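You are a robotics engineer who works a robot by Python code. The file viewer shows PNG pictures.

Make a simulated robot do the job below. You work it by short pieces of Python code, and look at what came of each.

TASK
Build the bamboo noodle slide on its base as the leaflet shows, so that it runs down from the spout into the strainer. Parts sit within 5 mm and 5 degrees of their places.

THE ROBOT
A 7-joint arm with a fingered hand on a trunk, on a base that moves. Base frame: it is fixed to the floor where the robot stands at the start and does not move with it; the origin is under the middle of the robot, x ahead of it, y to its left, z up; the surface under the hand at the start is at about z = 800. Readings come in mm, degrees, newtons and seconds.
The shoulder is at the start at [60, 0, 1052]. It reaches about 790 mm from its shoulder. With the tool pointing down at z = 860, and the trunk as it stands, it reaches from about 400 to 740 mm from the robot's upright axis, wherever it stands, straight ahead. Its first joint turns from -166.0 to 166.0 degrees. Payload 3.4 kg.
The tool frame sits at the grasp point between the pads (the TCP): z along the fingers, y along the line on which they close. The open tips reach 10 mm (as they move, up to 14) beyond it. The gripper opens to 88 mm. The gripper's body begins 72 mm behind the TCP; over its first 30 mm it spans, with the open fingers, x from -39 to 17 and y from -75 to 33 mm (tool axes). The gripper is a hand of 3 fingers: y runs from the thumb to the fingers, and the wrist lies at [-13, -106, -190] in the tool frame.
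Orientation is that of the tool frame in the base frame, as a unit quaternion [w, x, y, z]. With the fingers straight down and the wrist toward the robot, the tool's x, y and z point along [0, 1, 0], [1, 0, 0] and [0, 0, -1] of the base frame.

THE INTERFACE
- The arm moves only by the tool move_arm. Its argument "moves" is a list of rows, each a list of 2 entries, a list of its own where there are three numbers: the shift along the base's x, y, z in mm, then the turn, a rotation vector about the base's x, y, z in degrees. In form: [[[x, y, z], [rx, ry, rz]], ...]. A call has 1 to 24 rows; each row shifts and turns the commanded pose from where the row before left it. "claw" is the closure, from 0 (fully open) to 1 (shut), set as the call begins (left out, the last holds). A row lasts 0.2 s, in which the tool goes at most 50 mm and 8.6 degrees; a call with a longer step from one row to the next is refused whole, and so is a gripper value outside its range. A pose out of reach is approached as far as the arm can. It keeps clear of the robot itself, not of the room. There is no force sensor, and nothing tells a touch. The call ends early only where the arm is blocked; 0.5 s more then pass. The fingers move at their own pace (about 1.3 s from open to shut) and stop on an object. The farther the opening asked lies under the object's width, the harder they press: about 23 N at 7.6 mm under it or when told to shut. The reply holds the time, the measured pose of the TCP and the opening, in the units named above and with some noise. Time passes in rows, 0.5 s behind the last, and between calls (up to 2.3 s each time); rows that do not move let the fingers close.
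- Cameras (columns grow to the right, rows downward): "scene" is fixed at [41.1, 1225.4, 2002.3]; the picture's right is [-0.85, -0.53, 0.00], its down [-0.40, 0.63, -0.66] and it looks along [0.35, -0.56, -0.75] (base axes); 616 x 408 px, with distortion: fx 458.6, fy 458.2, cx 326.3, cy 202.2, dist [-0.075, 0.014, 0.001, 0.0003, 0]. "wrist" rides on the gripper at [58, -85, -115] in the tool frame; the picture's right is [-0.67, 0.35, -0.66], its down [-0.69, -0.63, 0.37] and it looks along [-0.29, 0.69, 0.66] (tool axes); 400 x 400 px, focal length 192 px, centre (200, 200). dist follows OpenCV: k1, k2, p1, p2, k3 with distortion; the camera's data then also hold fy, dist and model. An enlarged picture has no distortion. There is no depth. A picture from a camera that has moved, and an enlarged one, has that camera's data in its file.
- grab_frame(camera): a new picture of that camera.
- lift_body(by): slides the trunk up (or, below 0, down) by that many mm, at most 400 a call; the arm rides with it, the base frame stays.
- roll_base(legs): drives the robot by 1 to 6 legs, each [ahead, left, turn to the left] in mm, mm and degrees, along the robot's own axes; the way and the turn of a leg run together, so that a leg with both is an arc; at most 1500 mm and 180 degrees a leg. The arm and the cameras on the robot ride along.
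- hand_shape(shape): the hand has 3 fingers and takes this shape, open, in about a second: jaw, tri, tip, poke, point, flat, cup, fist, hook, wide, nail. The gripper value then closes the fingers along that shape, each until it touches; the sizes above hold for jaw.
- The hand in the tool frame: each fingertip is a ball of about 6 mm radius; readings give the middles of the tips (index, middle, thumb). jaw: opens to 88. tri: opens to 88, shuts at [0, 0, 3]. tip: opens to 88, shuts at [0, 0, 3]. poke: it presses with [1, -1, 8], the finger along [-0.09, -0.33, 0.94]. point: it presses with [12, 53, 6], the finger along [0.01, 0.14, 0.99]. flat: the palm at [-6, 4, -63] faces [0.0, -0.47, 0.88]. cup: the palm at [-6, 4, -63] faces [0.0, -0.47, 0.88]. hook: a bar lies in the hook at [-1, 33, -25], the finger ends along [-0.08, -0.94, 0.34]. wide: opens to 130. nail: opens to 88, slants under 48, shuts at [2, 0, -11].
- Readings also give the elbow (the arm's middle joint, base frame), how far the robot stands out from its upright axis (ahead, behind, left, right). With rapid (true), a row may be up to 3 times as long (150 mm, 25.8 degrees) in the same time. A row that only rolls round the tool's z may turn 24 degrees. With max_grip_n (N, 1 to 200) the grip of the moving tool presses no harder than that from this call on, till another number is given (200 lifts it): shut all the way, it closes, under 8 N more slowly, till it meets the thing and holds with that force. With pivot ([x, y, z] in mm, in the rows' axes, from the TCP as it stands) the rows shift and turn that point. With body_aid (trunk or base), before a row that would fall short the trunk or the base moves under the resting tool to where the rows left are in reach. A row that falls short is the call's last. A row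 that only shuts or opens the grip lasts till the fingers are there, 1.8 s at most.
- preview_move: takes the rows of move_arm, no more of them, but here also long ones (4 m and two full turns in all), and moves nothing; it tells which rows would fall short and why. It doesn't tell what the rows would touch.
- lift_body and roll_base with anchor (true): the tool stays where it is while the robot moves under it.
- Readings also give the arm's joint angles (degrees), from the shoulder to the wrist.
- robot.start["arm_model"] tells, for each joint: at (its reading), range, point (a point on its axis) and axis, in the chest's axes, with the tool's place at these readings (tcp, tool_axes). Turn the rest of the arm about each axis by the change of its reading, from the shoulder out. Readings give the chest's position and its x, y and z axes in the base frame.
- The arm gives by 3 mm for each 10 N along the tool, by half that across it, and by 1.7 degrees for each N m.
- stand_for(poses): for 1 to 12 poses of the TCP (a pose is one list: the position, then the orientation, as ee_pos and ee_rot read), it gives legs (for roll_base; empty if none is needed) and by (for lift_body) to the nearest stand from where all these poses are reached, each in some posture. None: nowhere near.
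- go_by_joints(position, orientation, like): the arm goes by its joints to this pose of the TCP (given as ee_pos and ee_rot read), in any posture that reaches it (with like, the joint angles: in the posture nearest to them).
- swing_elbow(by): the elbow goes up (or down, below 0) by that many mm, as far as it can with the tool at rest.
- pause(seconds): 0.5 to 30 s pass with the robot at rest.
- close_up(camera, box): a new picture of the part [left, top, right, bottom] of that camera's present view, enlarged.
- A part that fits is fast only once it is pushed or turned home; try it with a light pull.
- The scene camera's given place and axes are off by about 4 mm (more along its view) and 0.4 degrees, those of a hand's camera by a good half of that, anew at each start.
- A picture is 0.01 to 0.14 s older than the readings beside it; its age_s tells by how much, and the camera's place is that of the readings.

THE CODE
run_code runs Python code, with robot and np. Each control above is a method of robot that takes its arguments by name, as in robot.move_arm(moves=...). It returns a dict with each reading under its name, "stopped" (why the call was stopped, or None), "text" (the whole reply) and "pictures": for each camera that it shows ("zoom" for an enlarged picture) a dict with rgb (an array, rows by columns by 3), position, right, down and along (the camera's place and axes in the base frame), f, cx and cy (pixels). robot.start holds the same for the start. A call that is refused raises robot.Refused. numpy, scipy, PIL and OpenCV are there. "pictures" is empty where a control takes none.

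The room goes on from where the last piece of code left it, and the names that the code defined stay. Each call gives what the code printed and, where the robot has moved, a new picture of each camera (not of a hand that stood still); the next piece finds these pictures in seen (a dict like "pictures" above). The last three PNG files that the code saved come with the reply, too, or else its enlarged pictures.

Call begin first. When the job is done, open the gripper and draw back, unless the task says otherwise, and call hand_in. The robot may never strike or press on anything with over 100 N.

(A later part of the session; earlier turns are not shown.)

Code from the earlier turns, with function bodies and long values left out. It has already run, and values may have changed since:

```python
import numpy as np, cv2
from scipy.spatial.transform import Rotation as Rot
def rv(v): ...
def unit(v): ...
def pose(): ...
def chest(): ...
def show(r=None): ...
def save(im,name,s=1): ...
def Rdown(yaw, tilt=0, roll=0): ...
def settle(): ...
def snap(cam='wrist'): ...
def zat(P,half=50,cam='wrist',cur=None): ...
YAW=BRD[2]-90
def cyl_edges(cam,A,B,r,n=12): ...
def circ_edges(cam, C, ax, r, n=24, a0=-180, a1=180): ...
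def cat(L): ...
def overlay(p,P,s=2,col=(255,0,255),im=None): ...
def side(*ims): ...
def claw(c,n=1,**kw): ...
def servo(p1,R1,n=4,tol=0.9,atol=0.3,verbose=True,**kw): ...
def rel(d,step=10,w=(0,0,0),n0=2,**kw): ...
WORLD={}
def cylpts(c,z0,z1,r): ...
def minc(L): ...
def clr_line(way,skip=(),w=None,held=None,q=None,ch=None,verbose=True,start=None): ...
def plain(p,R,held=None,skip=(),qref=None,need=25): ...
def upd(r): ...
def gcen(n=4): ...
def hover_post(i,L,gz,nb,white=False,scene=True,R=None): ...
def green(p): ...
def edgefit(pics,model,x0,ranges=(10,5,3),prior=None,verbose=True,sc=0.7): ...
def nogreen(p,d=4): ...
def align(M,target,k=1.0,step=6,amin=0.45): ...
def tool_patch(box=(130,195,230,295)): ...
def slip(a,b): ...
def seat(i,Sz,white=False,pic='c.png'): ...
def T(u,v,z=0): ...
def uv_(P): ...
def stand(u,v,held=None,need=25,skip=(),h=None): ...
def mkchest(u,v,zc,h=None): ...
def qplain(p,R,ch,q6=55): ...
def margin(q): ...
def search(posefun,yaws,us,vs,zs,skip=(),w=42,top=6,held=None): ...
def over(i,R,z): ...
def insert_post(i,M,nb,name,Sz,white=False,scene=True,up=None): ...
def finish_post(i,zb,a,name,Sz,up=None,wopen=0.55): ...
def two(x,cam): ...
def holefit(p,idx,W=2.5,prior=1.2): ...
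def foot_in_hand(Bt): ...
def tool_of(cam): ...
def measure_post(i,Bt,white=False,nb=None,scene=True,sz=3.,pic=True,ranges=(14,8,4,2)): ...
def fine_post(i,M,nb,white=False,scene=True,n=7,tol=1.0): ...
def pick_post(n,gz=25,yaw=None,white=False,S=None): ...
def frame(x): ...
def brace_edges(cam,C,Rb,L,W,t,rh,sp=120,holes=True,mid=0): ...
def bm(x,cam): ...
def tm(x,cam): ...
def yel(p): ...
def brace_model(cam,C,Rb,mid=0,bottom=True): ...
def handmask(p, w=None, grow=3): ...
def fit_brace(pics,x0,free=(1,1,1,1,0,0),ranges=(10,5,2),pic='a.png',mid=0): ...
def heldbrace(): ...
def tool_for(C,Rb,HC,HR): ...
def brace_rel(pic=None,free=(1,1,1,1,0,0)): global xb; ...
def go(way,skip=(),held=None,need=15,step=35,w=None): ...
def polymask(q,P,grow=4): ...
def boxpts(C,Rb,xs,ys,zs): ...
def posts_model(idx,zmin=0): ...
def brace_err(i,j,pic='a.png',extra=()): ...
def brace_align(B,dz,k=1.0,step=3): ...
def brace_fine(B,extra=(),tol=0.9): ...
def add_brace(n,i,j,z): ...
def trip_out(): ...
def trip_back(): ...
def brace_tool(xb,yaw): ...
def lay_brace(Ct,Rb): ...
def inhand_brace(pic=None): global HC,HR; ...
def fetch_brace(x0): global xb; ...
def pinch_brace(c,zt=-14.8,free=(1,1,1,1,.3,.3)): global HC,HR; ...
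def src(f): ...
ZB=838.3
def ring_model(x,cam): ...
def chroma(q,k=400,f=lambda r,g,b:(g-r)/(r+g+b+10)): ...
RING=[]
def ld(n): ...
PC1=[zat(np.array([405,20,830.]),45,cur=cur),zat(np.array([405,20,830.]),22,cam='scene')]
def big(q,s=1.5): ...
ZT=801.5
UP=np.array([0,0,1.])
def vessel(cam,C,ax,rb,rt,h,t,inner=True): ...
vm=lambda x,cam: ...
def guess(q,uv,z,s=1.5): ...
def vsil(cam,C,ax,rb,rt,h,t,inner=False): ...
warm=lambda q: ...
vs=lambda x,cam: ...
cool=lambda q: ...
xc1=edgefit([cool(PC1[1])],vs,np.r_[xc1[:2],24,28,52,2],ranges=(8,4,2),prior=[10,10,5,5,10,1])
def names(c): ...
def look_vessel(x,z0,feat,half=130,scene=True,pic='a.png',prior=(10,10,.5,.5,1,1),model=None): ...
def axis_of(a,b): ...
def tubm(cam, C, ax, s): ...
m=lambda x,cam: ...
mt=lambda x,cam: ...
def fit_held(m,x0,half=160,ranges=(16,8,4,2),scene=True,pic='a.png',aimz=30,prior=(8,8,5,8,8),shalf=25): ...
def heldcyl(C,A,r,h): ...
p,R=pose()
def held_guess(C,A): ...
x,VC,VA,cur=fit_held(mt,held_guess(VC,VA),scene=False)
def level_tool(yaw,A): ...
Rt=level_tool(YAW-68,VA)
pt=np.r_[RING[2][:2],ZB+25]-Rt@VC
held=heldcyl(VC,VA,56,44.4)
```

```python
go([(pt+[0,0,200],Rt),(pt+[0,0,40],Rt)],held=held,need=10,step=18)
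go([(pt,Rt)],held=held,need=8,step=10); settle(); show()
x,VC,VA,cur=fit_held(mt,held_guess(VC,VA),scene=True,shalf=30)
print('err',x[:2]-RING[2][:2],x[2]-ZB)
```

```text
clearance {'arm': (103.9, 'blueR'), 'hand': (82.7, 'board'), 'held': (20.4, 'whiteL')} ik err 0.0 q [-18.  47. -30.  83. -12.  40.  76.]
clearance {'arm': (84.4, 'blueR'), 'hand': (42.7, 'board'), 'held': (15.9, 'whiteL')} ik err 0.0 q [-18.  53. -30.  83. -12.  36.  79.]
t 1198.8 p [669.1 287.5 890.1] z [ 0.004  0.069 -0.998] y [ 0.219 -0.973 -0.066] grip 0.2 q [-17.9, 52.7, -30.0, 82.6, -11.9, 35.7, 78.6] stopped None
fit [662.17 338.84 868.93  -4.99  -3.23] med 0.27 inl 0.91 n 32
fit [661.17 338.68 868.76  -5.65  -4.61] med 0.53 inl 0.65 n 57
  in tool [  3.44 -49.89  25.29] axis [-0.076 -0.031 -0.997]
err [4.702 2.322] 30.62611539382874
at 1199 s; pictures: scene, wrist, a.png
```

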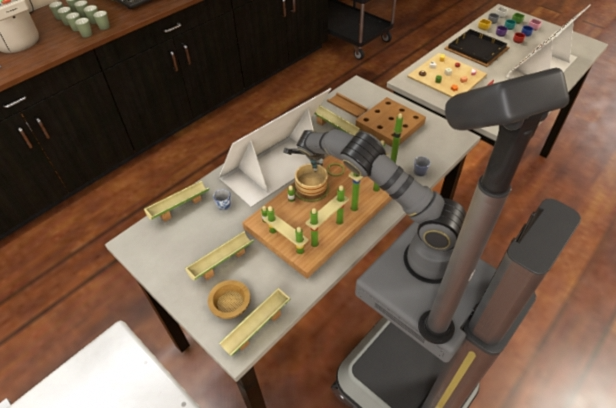

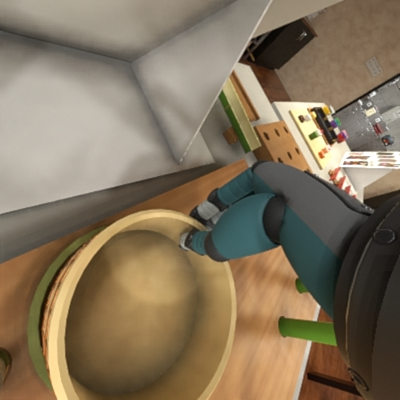

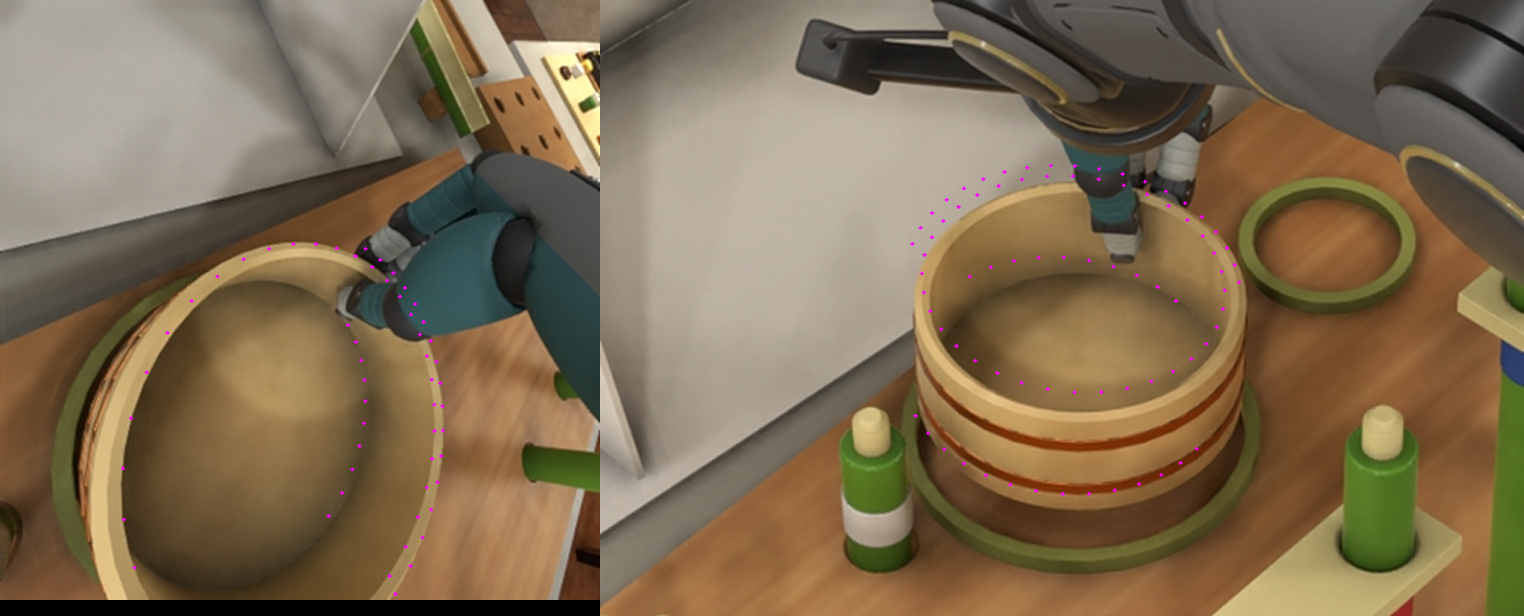

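```python
VC,VA=np.array([-1.72,-49.04,31.46]),unit([0.023,-0.07,-0.997])
def fit_both(m,x0,half=160,ranges=(4,3,2),pic='a.png',aimz=30,prior=(3,3,3,3,3),shalf=30,feat=lambda q:q):
    cur=snap(); zw=handmask(feat(zat(np.array(x0[:3])+[0,0,aimz],half,cur=cur))); p,R=tool_of(cur); zs=feat(zat(np.array(x0[:3])+[0,0,aimz],shalf,cam='scene'))
    xw=edgefit([zw],m,x0,ranges=ranges,prior=list(prior)); xs=edgefit([zs],m,xw,ranges=ranges,prior=[3,3,.3,.5,.5])
    if pic: save(side(overlay(zw,m(xw,zw)[0],1.5),overlay(zs,m(xs,zs)[0],1.5)),pic)
    c=R.T@(xw[:3]-p); a=R.T@axis_of(xw[3],xw[4]); print('  in tool',c.round(2),'axis',a.round(3))
    return xw,xs,c,a
xw,xs,c,a=fit_both(mt,held_guess(VC,VA))
print('err',xw[:2]-RING[2][:2],xs[:2]-RING[2][:2],xw[2]-ZB)
```

```text
fit [656.79 337.   862.53  -1.6   -0.08] med 0.05 inl 1.00 n 35
fit [656.66 336.82 862.45  -1.48  -0.07] med 0.26 inl 0.96 n 78
  in tool [ -2.35 -48.86  31.51] axis [-0.007 -0.072 -0.997]
err [-0.685  0.488] [-0.815  0.304] 24.22859270941524
at 1199 s; pictures: a.png
```

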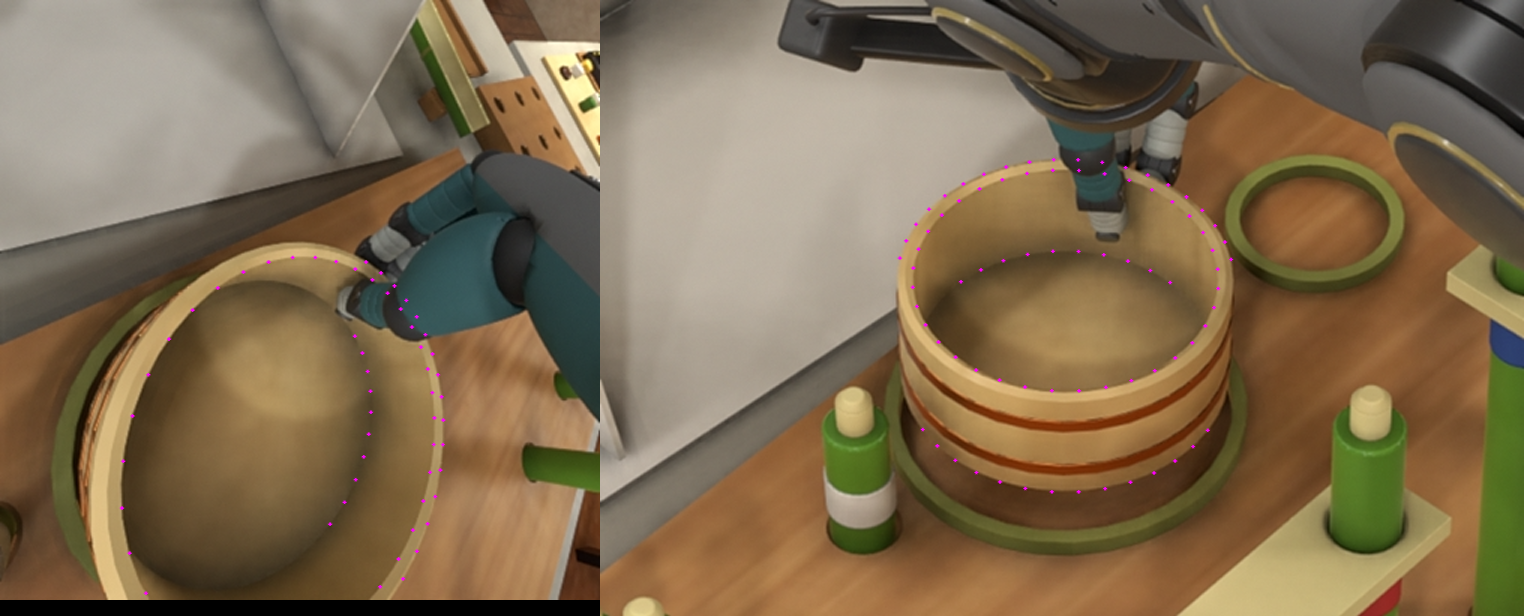

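```python
def vessel_move(x,target,step=3,k=1.0,kr=0.8):
    a=axis_of(x[3],x[4]); w=np.degrees(np.cross(a,UP))*kr
    if np.linalg.norm(w)<0.5: w=w*0
    p,R=pose(); d=np.array(target)-x[:3]; d[:2]*=k; d=d+rv(w)@(p-x[:3])-(p-x[:3])
    r=rel(d,step,w); assert not r['stopped'],r['stopped']; settle()
VC,VA=c,a
for k in range(3):
    vessel_move((xw+xs)/2,np.r_[RING[2][:2],ZB+10],k=0.8)
    xw,xs,VC,VA=fit_both(mt,held_guess(VC,VA))
    e=(xw+xs)[:2]/2-RING[2][:2]; print('err',xw[:2]-RING[2][:2],xs[:2]-RING[2][:2],xw[2]-ZB)
    if np.linalg.norm(e)<0.9: break
```

```text
fit [657.8  334.6  848.88  -0.13  -0.25] med 0.05 inl 1.00 n 37
fit [656.5  335.23 848.79  -0.06  -0.18] med 0.26 inl 0.96 n 80
  in tool [ -2.31 -49.01  31.51] axis [-0.007 -0.069 -0.998]
err [ 0.33  -1.918] [-0.974 -1.286] 10.582571064569265
fit [657.41 336.72 849.23  -0.02  -0.07] med 0.11 inl 1.00 n 38
fit [656.75 337.   849.14   0.05  -0.16] med 0.43 inl 0.97 n 80
  in tool [ -2.   -48.82  31.57] axis [-0.004 -0.073 -0.997]
err [-0.064  0.207] [-0.725  0.485] 10.934201888186408
at 1202 s; pictures: scene, wrist, a.png
```

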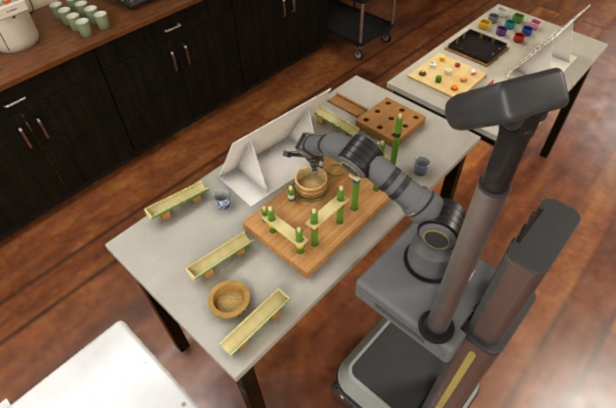

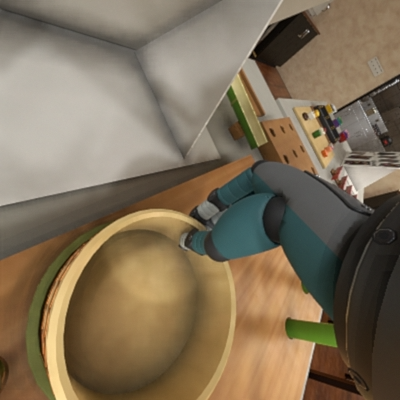

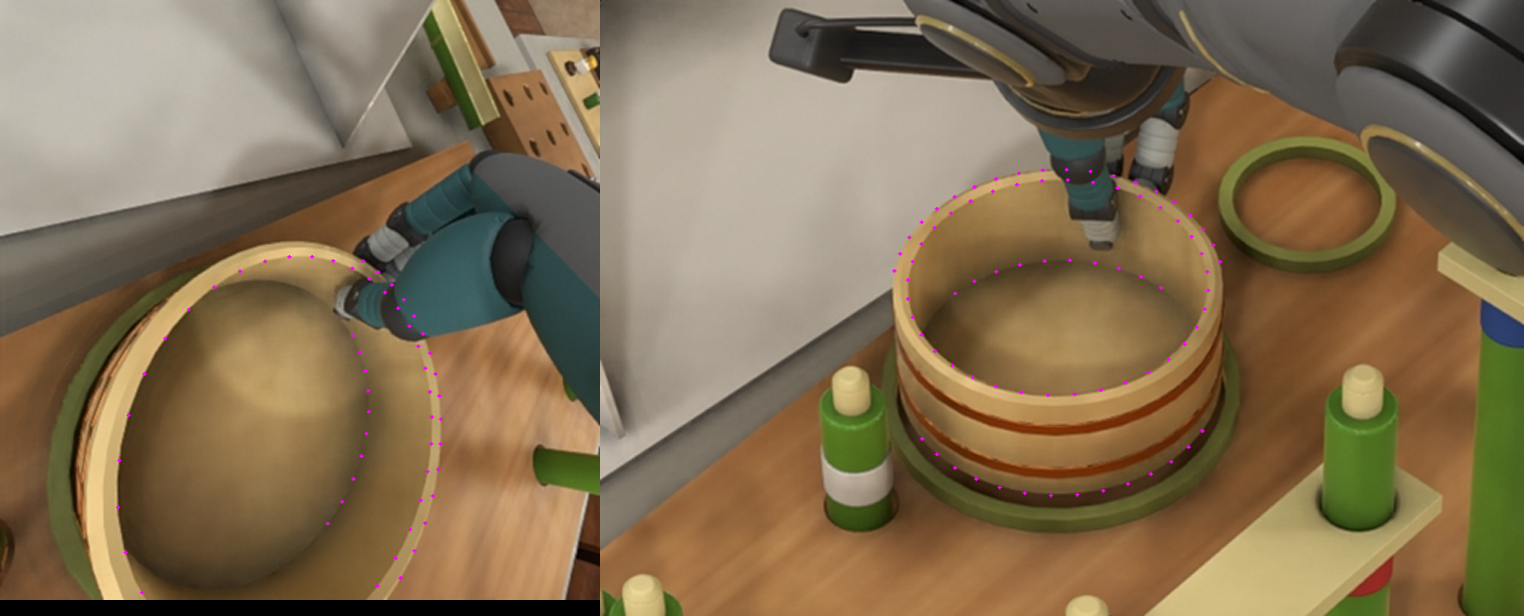

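```python
r=rel([0.2,-0.2,-10.5],1.5); assert not r['stopped']; settle()
xw,xs,c,a=fit_both(mt,held_guess(VC,VA),ranges=(6,3,2))
print('err',xw[:2]-RING[2][:2],xs[:2]-RING[2][:2],xw[2]-ZB)
```

```text
fit [659.95 336.21 838.01  -0.26  -0.05] med 0.03 inl 1.00 n 38
fit [659.25 335.78 837.95  -0.13  -0.07] med 0.31 inl 0.84 n 80
  in tool [ -1.16 -49.03  31.36] axis [-0.007 -0.073 -0.997]
err [ 2.475 -0.308] [ 1.783 -0.739] -0.288593244901449
at 1205 s; pictures: scene, wrist, a.png
```

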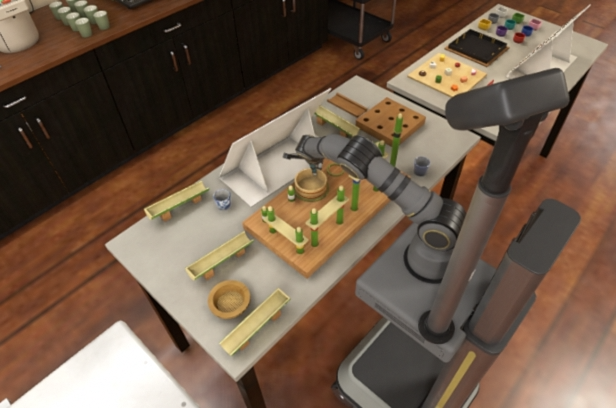

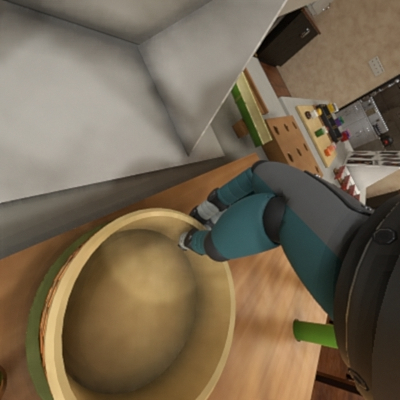

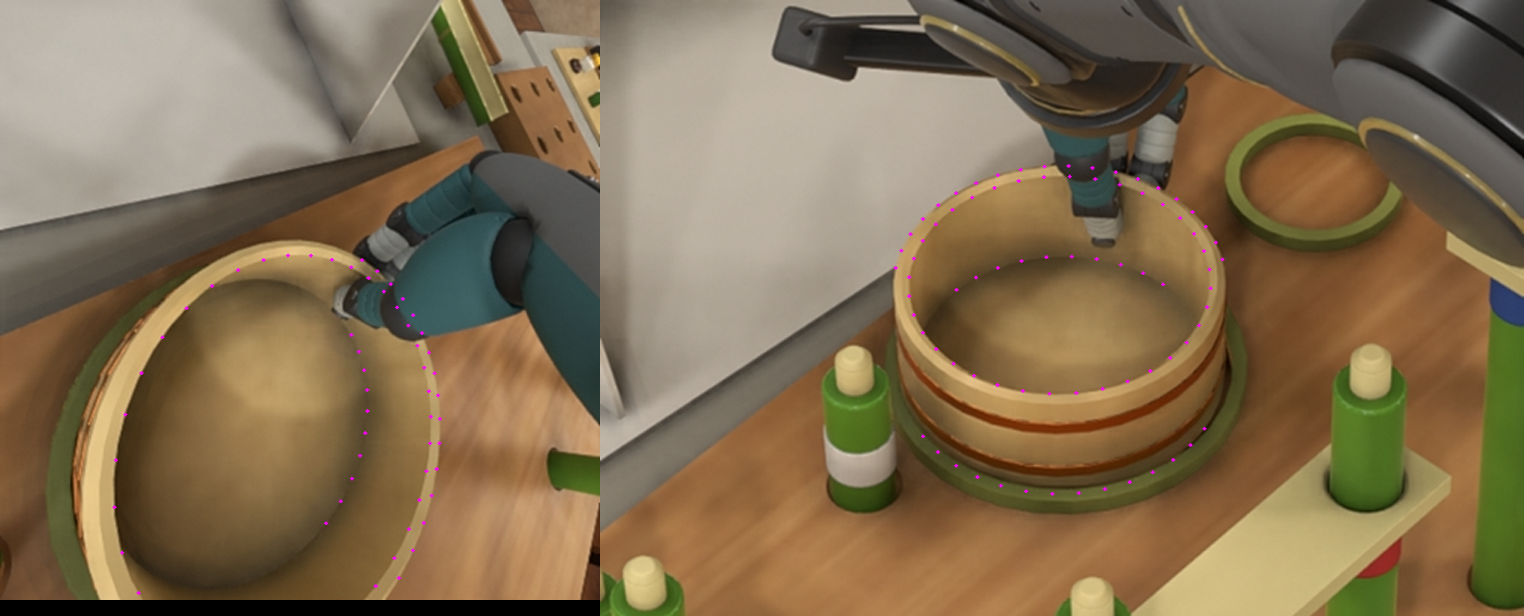

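```python
VC,VA=c,a
r=rel([-1.8,0.4,0.3],1); settle()
xw,xs,VC,VA=fit_both(mt,held_guess(VC,VA),ranges=(4,3,2))
print('err',xw[:2]-RING[2][:2],xs[:2]-RING[2][:2],xw[2]-ZB)
claw(0.72,2); rel([0,0,40],8); rel([0,0,110],20); settle()
xw,xs,c,a=fit_both(mt,np.r_[xs[:2],ZB,0,0],ranges=(4,3,2),half=90,pic='b.png')
print('err',xw[:2]-RING[2][:2],xs[:2]-RING[2][:2],xw[2]-ZB)
```

```text
fit [657.7  337.36 838.26  -0.3   -0.03] med 0.03 inl 1.00 n 38
fit [657.26 336.96 838.23  -0.31   0.1 ] med 0.27 inl 0.86 n 80
  in tool [ -0.87 -48.92  31.49] axis [-0.006 -0.076 -0.997]
err [0.227 0.842] [-0.215  0.443] -0.040318289890933556
claw 0.72 w 23.4 [[4.6, 17.8, 3.2], [-9.5, 18.4, 2.4], [0.3, -19.6, 2.9]] None
fit [657.92 336.64 836.39  -0.04   0.3 ] med 0.07 inl 1.00 n 66
fit [658.07 335.52 836.38  -0.19   0.23] med 0.24 inl 0.90 n 80
  in tool [ -0.34 -38.47 180.75] axis [-0.003 -0.08  -0.997]
err [0.453 0.124] [ 0.603 -1.001] -1.9085212650840049
at 1212 s; pictures: scene, wrist, a.png, b.png
```

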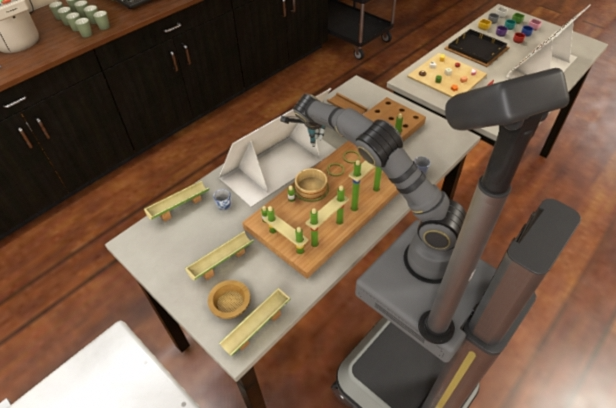

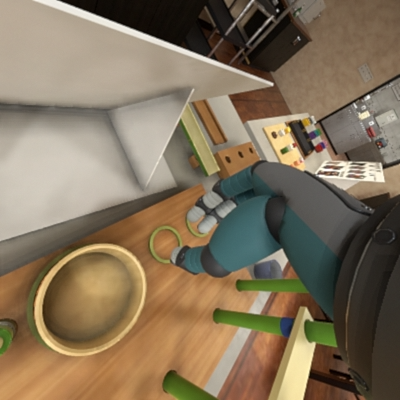

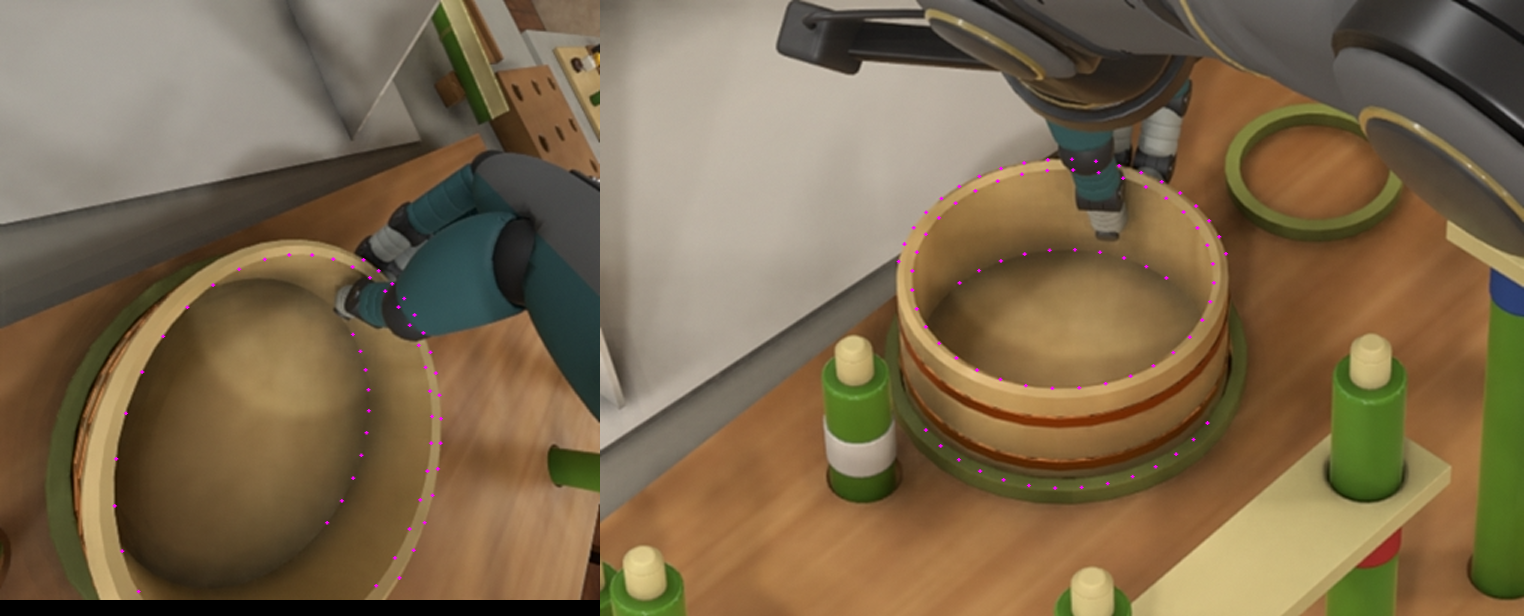

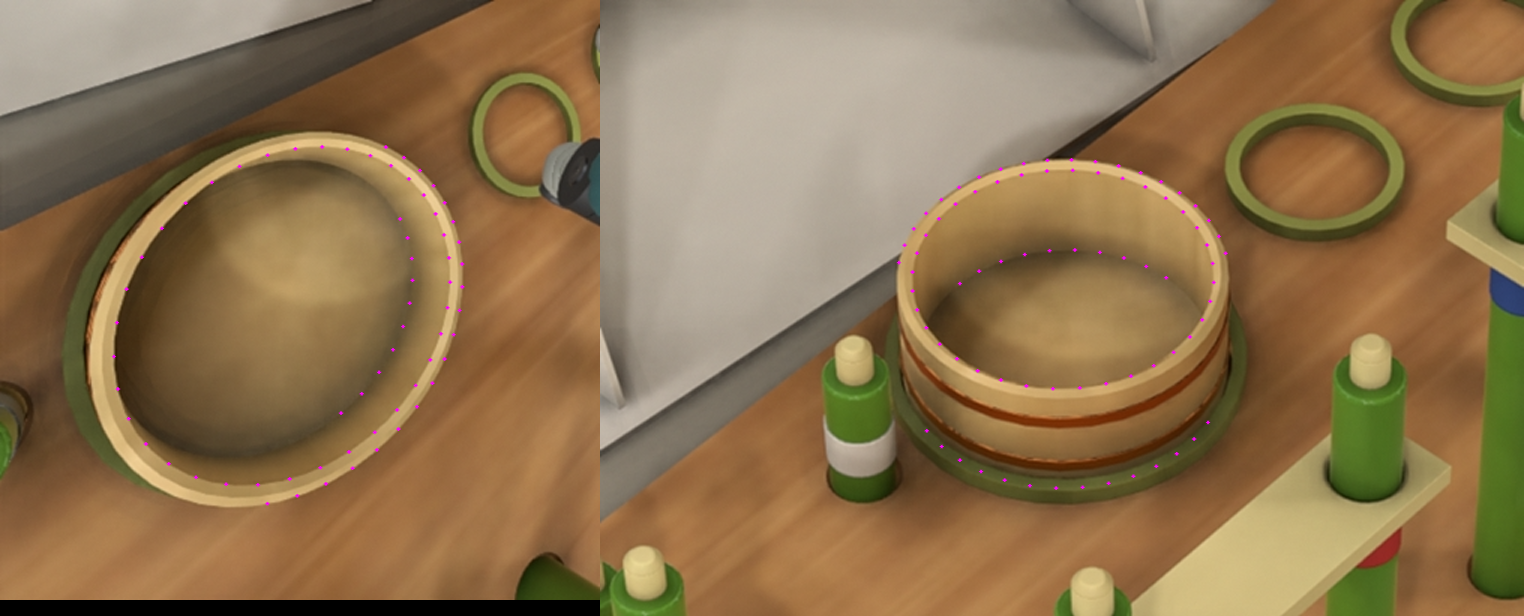

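```python
WORLD['tub']=cylpts(RING[2],ZB,ZB+44,56); XTUB=np.r_[657.6,336.5]
p,R=pose()
go([(np.r_[p[:2],1180],R),(T(130,230,1250),Rdown(YAW))],step=25); show()
o=search(lambda y:(np.r_[xc1[:2],ZT+34],Rdown(y)),[YAW+a for a in (0,30,60)],[-580,-520],[-350,-250,-150],[1017,1117],w=80,top=6,skip=('cup1',))
for r in (1,0):
  o=search(lambda y:(np.r_[RING[r][:2],ZB+34],Rdown(y)),[YAW+a for a in (-100,-80,-60,50,70,90)],[-380],[-330,-250,-170,200,280],[1017,1117],w=70,top=6)
```

```text
clearance {'arm': (171.3, 'blueR'), 'hand': (92.6, 'leaflet')} ik err 0.0 q [ -6.   6. -20.  78.  12.  60. -16.]
t 1216.6 p [ 618.4  340.  1251.6] z [ 0.005 -0.003 -1.   ] y [ 0.987 -0.159  0.006] grip 23.4 q [-5.0, 6.1, -18.6, 78.0, 11.5, 60.0, -15.6] stopped None
(88.3, np.float64(50.53162112815566), -580, -150, 1017, {'arm': (144.7, 'cup1'), 'hand': (23.2, 'table')}, array([ 44.,  46.,  46.,  96.,   7.,  36., -77.]))
(np.float64(88.3), np.float64(50.53162112815566), -520, -150, 1017, {'arm': (144.6, 'cup1'), 'hand': (23.2, 'table')}, array([ 56.,  39.,  53., 113.,  10.,  30., -82.]))
(np.float64(87.1), np.float64(50.53162112815566), -580, -250, 1017, {'arm': (145.3, 'cup1'), 'hand': (23.2, 'table')}, array([ 31.,  45.,  45.,  98.,   3.,  28., -64.]))
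(np.float64(86.5), np.float64(50.53162112815566), -580, -150, 1117, {'arm': (144.9, 'cup1'), 'hand': (23.2, 'table')}, array([ 45.,  64.,  47.,  93.,  -9.,  26., -74.]))
(np.float64(85.0), np.float64(50.53162112815566), -580, -350, 1017, {'arm': (145.3, 'cup1'), 'hand': (23.2, 'table')}, array([ 12.,  45.,  38.,  92.,   2.,  23., -51.]))
(np.float64(83.5), np.float64(50.53162112815566), -520, -250, 1017, {'arm': (145.3, 'cup1'), 'hand': (23.2, 'table')}, array([ 44.,  40.,  56., 114.,  -2.,  20., -59.]))
(86.2, np.float64(-109.46837887184434), -380, 200, 1117, {'arm': (58.6, 'blueR'), 'hand': (21.8, 'tub')}, array([-26.,  62., -38.,  76.,  -4.,  58., 105.]))
(86.2, np.float64(-109.46837887184434), -380, 280, 1117, {'arm': (68.4, 'blueR'), 'hand': (21.8, 'tub')}, array([-16.,  63., -38.,  74.,  -5.,  53.,  98.]))
(81.9, np.float64(-89.46837887184434), -380, 280, 1117, {'arm': (53.4, 'blueR'), 'hand': (22.2, 'tub')}, array([-23.,  59., -44.,  87.,   1.,  34.,  79.]))
(74.8, np.float64(-109.46837887184434), -380, 280, 1017, {'arm': (46.3, 'blueR'), 'hand': (21.8, 'tub')}, array([-15.,  49., -35.,  74., -12.,  63.,  96.]))
(73.5, np.float64(-89.46837887184434), -380, 200, 1117, {'arm': (45.0, 'blueR'), 'hand': (22.2, 'tub')}, array([-33.,  59., -44.,  89.,  -0.,  39.,  88.]))
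(np.float64(72.3), np.float64(80.53162112815566), -380, -170, 1117, {'arm': (45.9, 'black'), 'hand': (19.7, 'tub')}, array([ -2.,  68.,  33.,  60.,   7.,  47., -81.]))
(90.1, np.float64(60.53162112815566), -380, -250, 1017, {'arm': (91.4, 'black'), 'hand': (24.4, 'board')}, array([  1.,  47.,  31.,  77.,  10.,  38., -60.]))
(90.1, np.float64(60.53162112815566), -380, -170, 1017, {'arm': (81.9, 'black'), 'hand': (24.4, 'board')}, array([ 15.,  44.,  36.,  84.,  12.,  39., -69.]))
(90.0, np.float64(80.53162112815566), -380, -170, 1017, {'arm': (90.8, 'leaflet'), 'hand': (24.3, 'board')}, array([ 11.,  51.,  34.,  71.,  13.,  57., -86.]))
(90.0, np.float64(80.53162112815566), -380, -170, 1117, {'arm': (89.6, 'leaflet'), 'hand': (24.3, 'board')}, array([ 13.,  64.,  37.,  70.,   5.,  48., -89.]))
(np.float64(89.5), np.float64(60.53162112815566), -380, -170, 1117, {'arm': (95.0, 'black'), 'hand': (24.4, 'board')}, array([ 18.,  60.,  42.,  84.,  -2.,  29., -68.]))
(np.float64(89.1), np.float64(60.53162112815566), -380, -330, 1017, {'arm': (92.0, 'black'), 'hand': (24.3, 'board')}, array([-14.,  53.,  25.,  63.,   9.,  39., -50.]))
at 1217 s; pictures: scene, wrist
```

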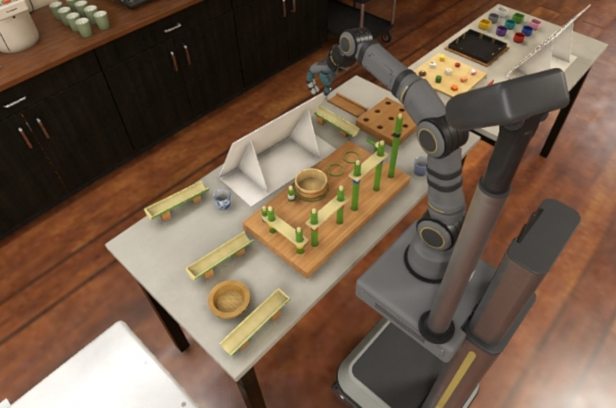

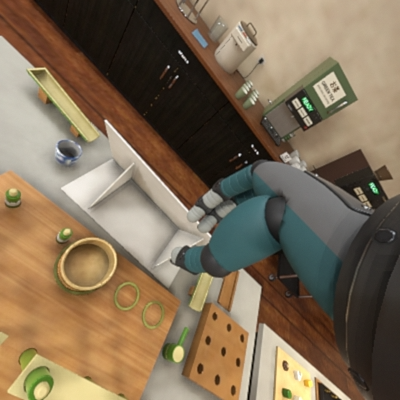

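```python
stand(-570,290); stand(-570,-170); upd(robot.lift_body(by=-70)); claw(0.08,1)
Rg=Rdown(YAW+45); Pg=np.r_[xc1[:2],ZT+50-17]+1.0*Rg[:,0]
print(uv_(pose()[0]))
plain(Pg+[0,0,260],Rg)
go([(Pg+[0,0,60],Rg)],step=25); settle(); show()
def cupm(cam,C,ax,s):
    rb,rt,h,ri=s; ax=unit(ax)
    L=[circ_edges(cam,C+ax*h,ax,ri,28),circ_edges(cam,C+ax*h,ax,rt,16,95,265),circ_edges(cam,C,ax,rb,12,-65,65)]
    for f in np.linspace(.15,.85,6): L.append(cyl_edges(cam,C+ax*h*f,C+ax*(h*f+.01),rb+(rt-rb)*f,1))
    return cat(L)
cur=snap(); zw=zat(np.r_[xc1[:2],ZT+25],70,cur=cur)
m=lambda x,cam:cupm(cam,np.r_[x[:2],ZT],UP,x[2:6])
PC1=[handmask(cool(zw)),cool(PC1[1])]
x=edgefit(PC1,m,np.r_[xc1[:2],25,28.6,50,26],ranges=(6,3,2),prior=[3,3,1,1,2,1])
save(side(*[overlay(q,m(x,q)[0],1.5) for q in PC1]),'a.png')
```

```text
roll {'arm': (278.9, 'blueR'), 'hand': (180.6, 'blueR')}
base [-61.8 513.1  -9.2] None
roll {'arm': (309.1, 'black'), 'hand': (126.1, 'black')}
base [-138.    59.7   -9.2] None
claw 0.08 w 80.4 [[5.1, 46.8, 3.1], [-8.9, 46.3, 3.1], [0.0, -46.0, 2.1]] None
[ -44.836 -224.702]
joint path {'arm': (234.8, 'black'), 'hand': (70.1, 'black')}
t 1225.0 p [ 383.7   20.4 1094.1] z [-0.003 -0.001 -1.   ] y [ 0.815  0.579 -0.003] grip 80.3 q [12.8, 11.1, 7.6, 87.4, 30.3, 59.9, -60.3] stopped None
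clearance {'arm': (164.9, 'black'), 'hand': (37.1, 'cup1')} ik err 0.0 q [ 18.  26.  13. 107.  46.  32. -88.]
t 1228.2 p [382.6  20.  896.6] z [ 0.003  0.005 -1.   ] y [0.811 0.586 0.005] grip 80.3 q [17.9, 25.7, 13.2, 106.9, 46.7, 32.3, -88.7] stopped None
fit [383.31  20.94  24.02  28.55  51.83  26.01] med 0.41 inl 0.76 n 126
at 1228 s; pictures: scene, wrist, a.png
```

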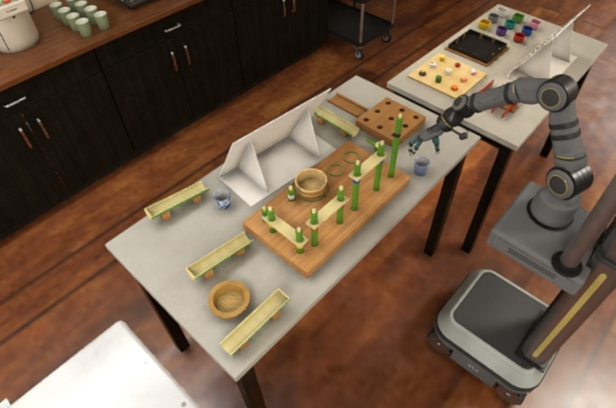

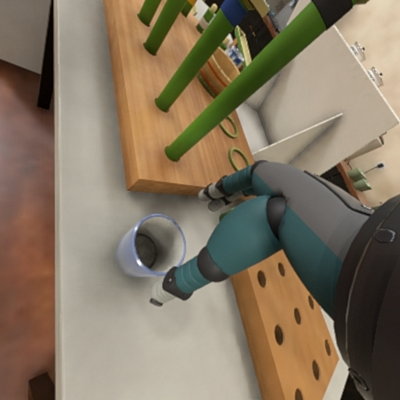

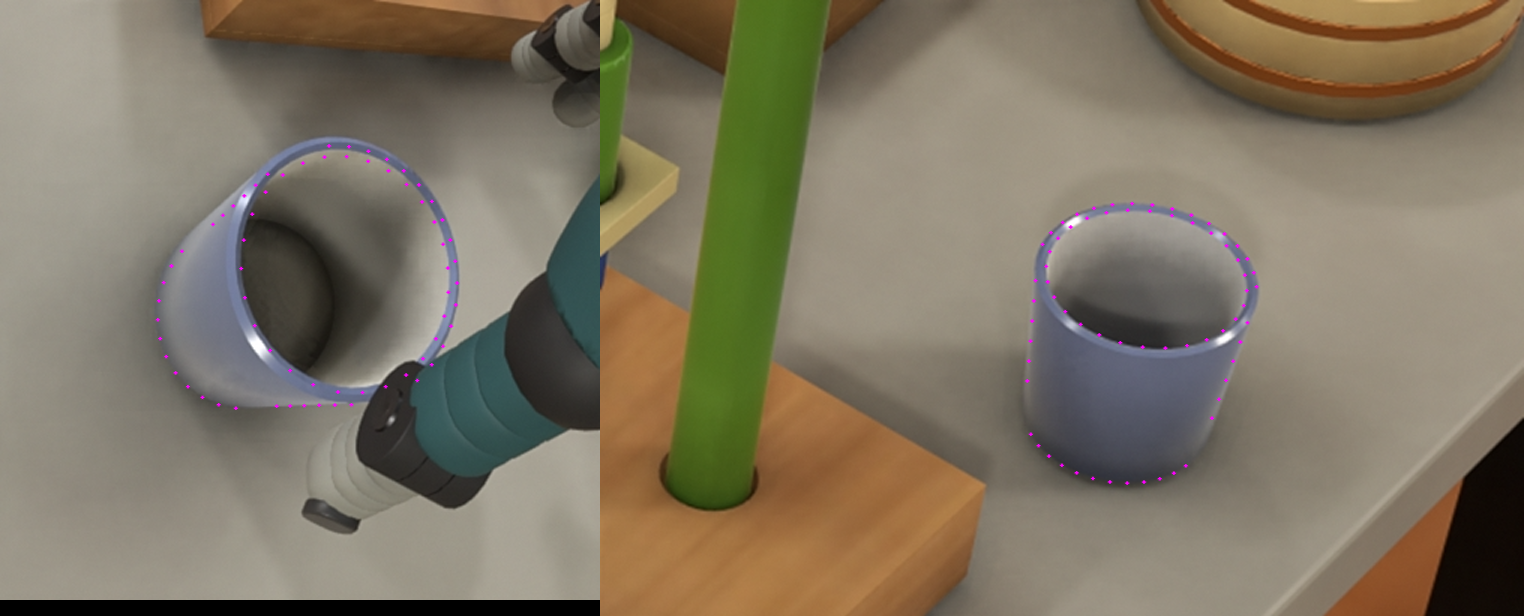

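```python
m=lambda x,cam:cupm(cam,np.r_[x[:2] if cam['position'][2]>1900 else x[6:8],ZT],UP,x[2:6])
x=edgefit(PC1,m,np.r_[383.5,20,25,28.6,51,26,384,21.5],ranges=(6,3,2),prior=[3,3,1,1,2,1,3,3])
save(side(*[overlay(q,m(x,q)[0],1.5) for q in PC1]),'b.png')
CUPS=x[2:6]; xc1=np.r_[(x[:2]+x[6:8])/2,x[2:5],2]
Pg=np.r_[xc1[:2],ZT+CUPS[2]-17]+1.0*Rg[:,0]
servo(Pg+[0,0,35],Rg,step=10); r=rel(Pg-pose()[0],7); assert not r['stopped']; settle(); show()
mc=lambda x,cam:cupm(cam,x[:3],axis_of(x[3],x[4]),CUPS)
xw,xs,c,a=fit_both(mc,np.r_[xc1[:2],ZT,0,0],half=90,ranges=(6,3,2),prior=(3,3,.5,.3,.3),feat=cool,shalf=20)
```

```text
fit [383.41  20.3   25.37  28.79  51.32  26.2  384.36  22.43] med 0.30 inl 0.85 n 130
servo err [0.61 0.18 0.22] [ 0.1  -0.31 -0.31]
t 1233.5 p [384.3  22.5 834.9] z [-0.005 -0.002 -1.   ] y [ 0.811  0.586 -0.005] grip 80.3 q [20.6, 35.3, 17.2, 106.6, 51.1, 24.6, -97.6] stopped None
fit [384.9   23.33 801.62  -0.08   0.11] med 0.34 inl 0.96 n 28
fit [383.4   20.92 801.58   0.06  -0.26] med 0.33 inl 0.75 n 61
  in tool [ 0.96  0.73 32.53] axis [ 0.003 -0.005 -1.   ]
at 1234 s; pictures: scene, wrist, b.png, a.png
```

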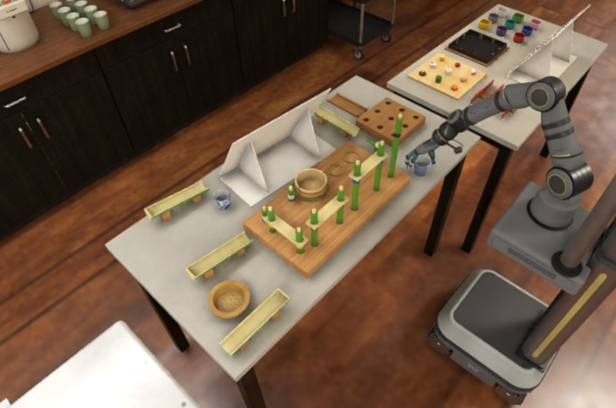

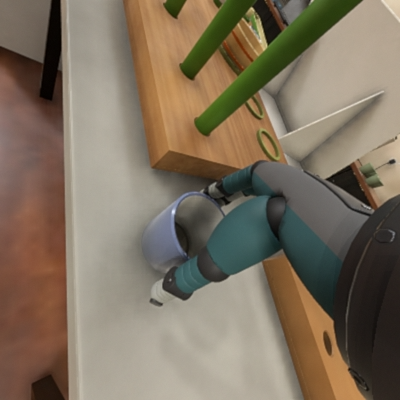

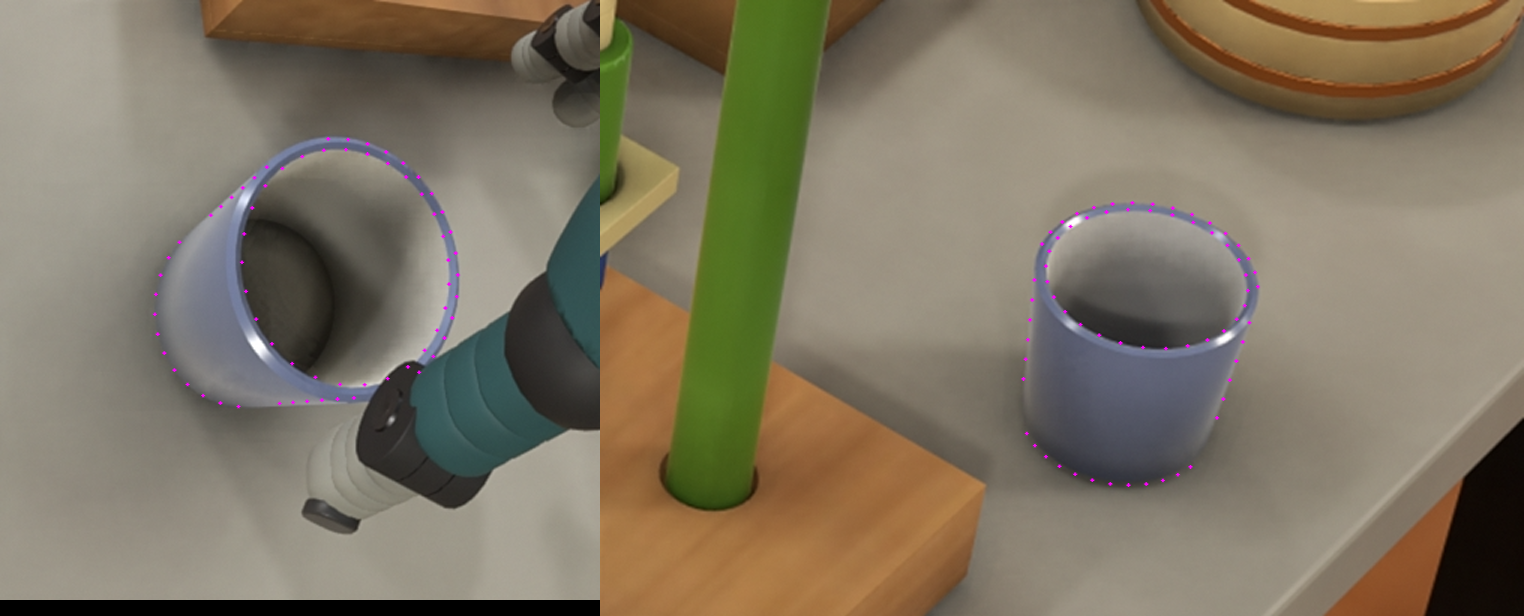

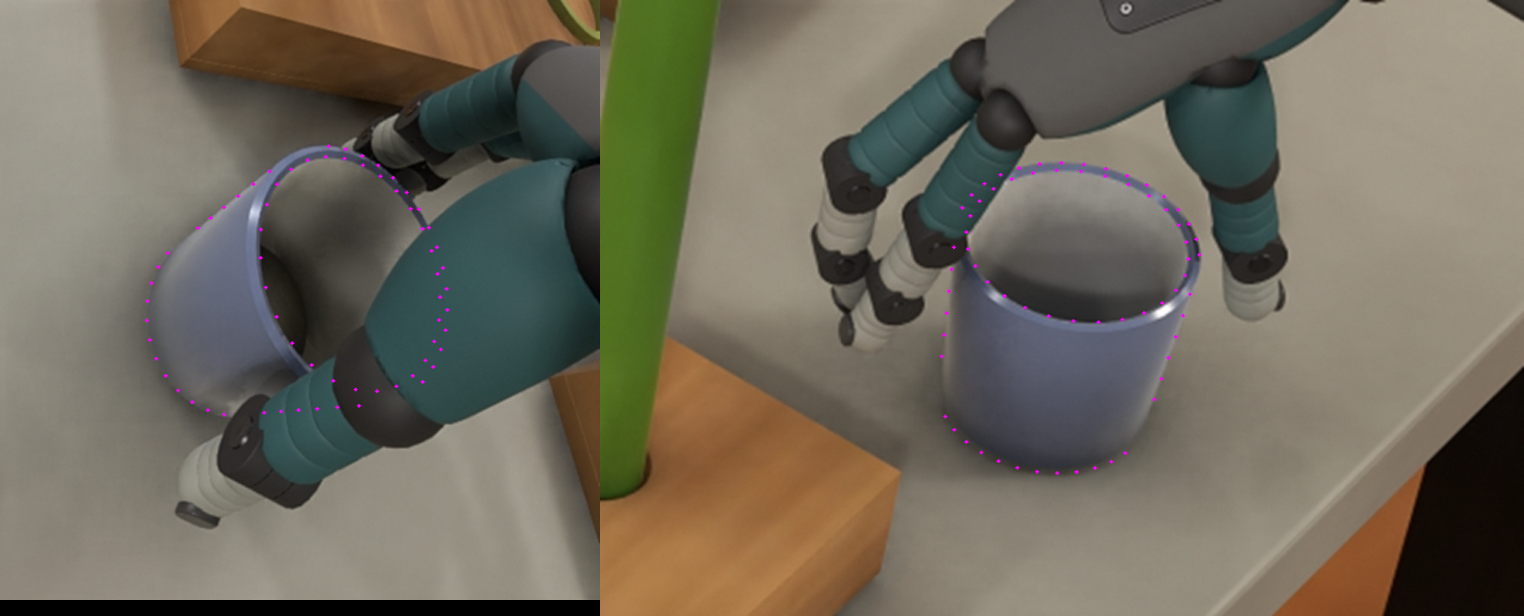

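```python
p,R=pose(); rel(R@[1.6,0.3,0],2)
claw(0.6,3,max_grip_n=12); settle()
rel([0,0,15],4); settle(); show()
VC,VA=np.array([-1,0,32.5]),np.array([0,0,-1.])
xw,xs,VC,VA=fit_both(mc,held_guess(VC,VA),half=90,ranges=(8,4,2),prior=(3,3,3,3,3),feat=cool,shalf=20)
```

```text
claw 0.6 w 47.5 [[5.0, 31.1, 3.7], [-9.9, 30.2, 3.0], [1.3, -30.1, 3.0]] None
t 1238.1 p [383.1  23.  850. ] z [-0.004  0.    -1.   ] y [ 0.811  0.586 -0.004] grip 46.6 q [19.7, 32.5, 16.4, 107.4, 49.9, 26.1, -95.0] stopped None
fit [384.03  24.51 819.61  -0.2   -0.51] med 0.21 inl 0.96 n 26
fit [384.4   24.62 819.59   0.01   0.04] med 0.51 inl 0.64 n 59
  in tool [ 0.33  2.12 29.61] axis [-0.002 -0.013 -1.   ]
at 1238 s; pictures: scene, wrist, a.png
```

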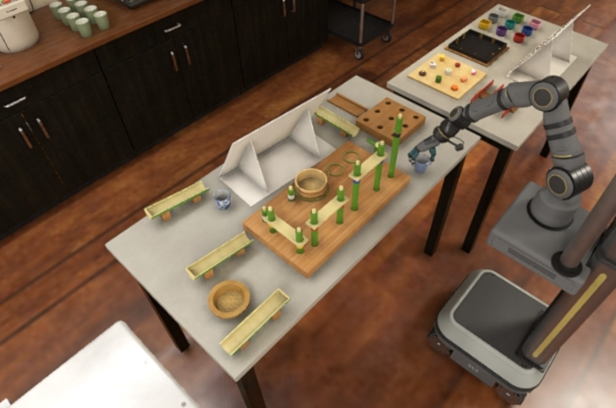

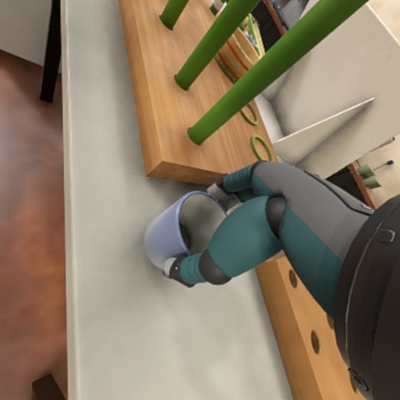

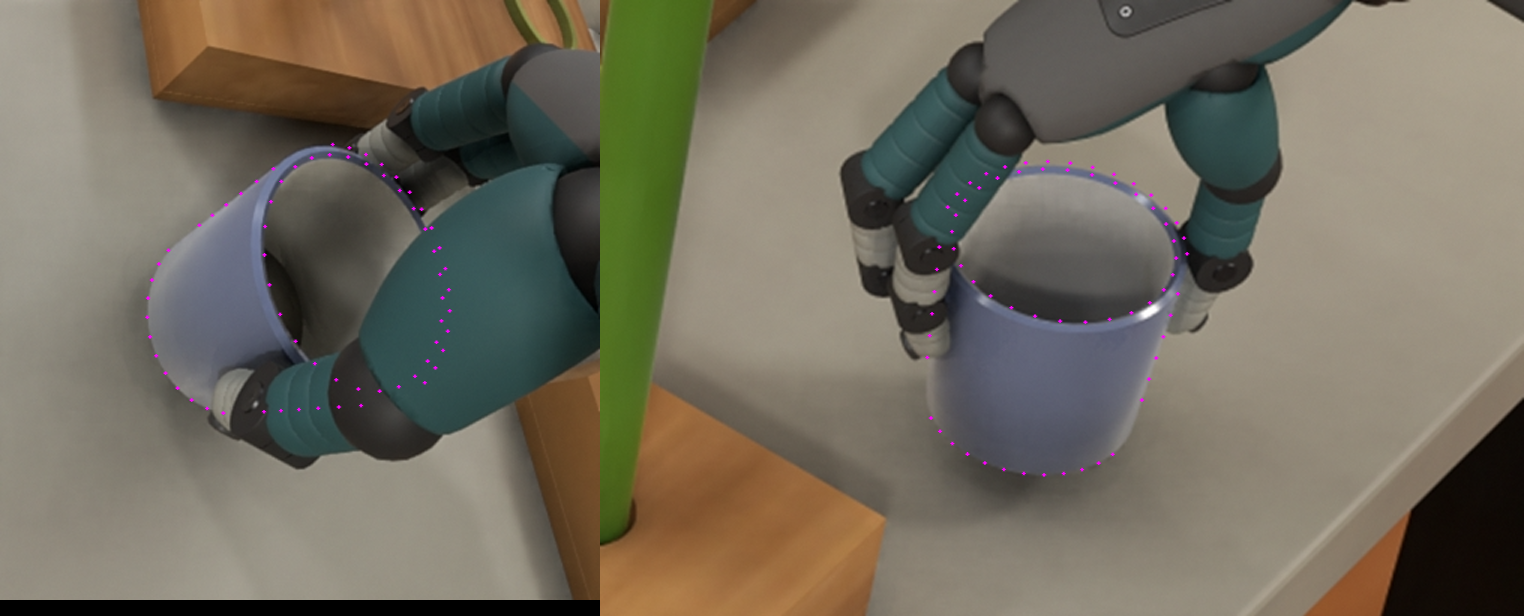

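```python
WORLD.pop('cup1',None)
VC,VA=np.array([-0.8,0.5,32.7]),np.array([0,0,-1.])
xw,xs,VC,VA=fit_both(mc,held_guess(VC,VA),half=90,ranges=(5,3,2),prior=(3,3,.1,2,2),feat=cool,shalf=20)
held=heldcyl(VC,VA,29,51)
p,R=pose()
go([(p+[0,0,110],R),(T(-45,-170,1130),Rdown(YAW))],held=held,need=10,step=20); show()
upd(robot.lift_body(by=70)); print(chest()[0],pose()[0])
stand(-570,280,held); stand(-385,280,held); show()
Rt=level_tool(YAW-95,VA); pt=np.r_[RING[1][:2],ZB+20]-Rt@VC
clr_line([(T(160,170,1150),Rt),(pt+[0,0,150],Rt),(pt,Rt),(pt-[0,0,18],Rt)],held=held,w=60)
```

```text
fit [385.04  24.64 817.3    0.49  -0.26] med 0.28 inl 0.96 n 26
fit [384.45  23.58 817.26   0.56  -0.85] med 0.38 inl 0.75 n 61
  in tool [-0.16  3.03 31.91] axis [-0.005 -0.001 -1.   ]
clearance {'arm': (159.7, 'black'), 'hand': (50.6, 'board'), 'held': (33.3, 'table')} ik err 0.0 q [ 7.  2.  4. 91.  2. 49. -3.]
t 1242.2 p [ 377.4  -26.7 1129.6] z [ 0.004 -0.002 -1.   ] y [ 0.985 -0.17   0.004] grip 46.0 q [5.2, 2.1, 2.5, 91.7, 1.3, 49.0, -2.4] stopped None
[-136.4   61.  1115.9] [ 378.7  -24.8 1199.5]
roll {'arm': (263.0, 'black'), 'hand': (73.0, 'black'), 'held': (51.1, 'black')}
base [-68.7 508.7  -9. ] None
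roll {'arm': (262.2, 'blueR'), 'hand': (143.5, 'blueR'), 'held': (115.8, 'blueR')}
base [122.7 469.2  -8.9] None
t 1248.2 p [ 639.4  387.6 1199.6] z [ 0.005 -0.003 -1.   ] y [ 0.986 -0.165  0.006] grip 46.8 q [1.3, 2.1, -1.4, 91.5, 1.5, 49.2, -2.6] stopped None
clearance {'arm': (62.3, 'blueR'), 'hand': (21.8, 'tub'), 'held': (1.9, 'board')} ik err 0.0 q [ -1.  55. -13.  77. -33.  53. 110.]
at 1248 s; pictures: scene, wrist, a.png
```

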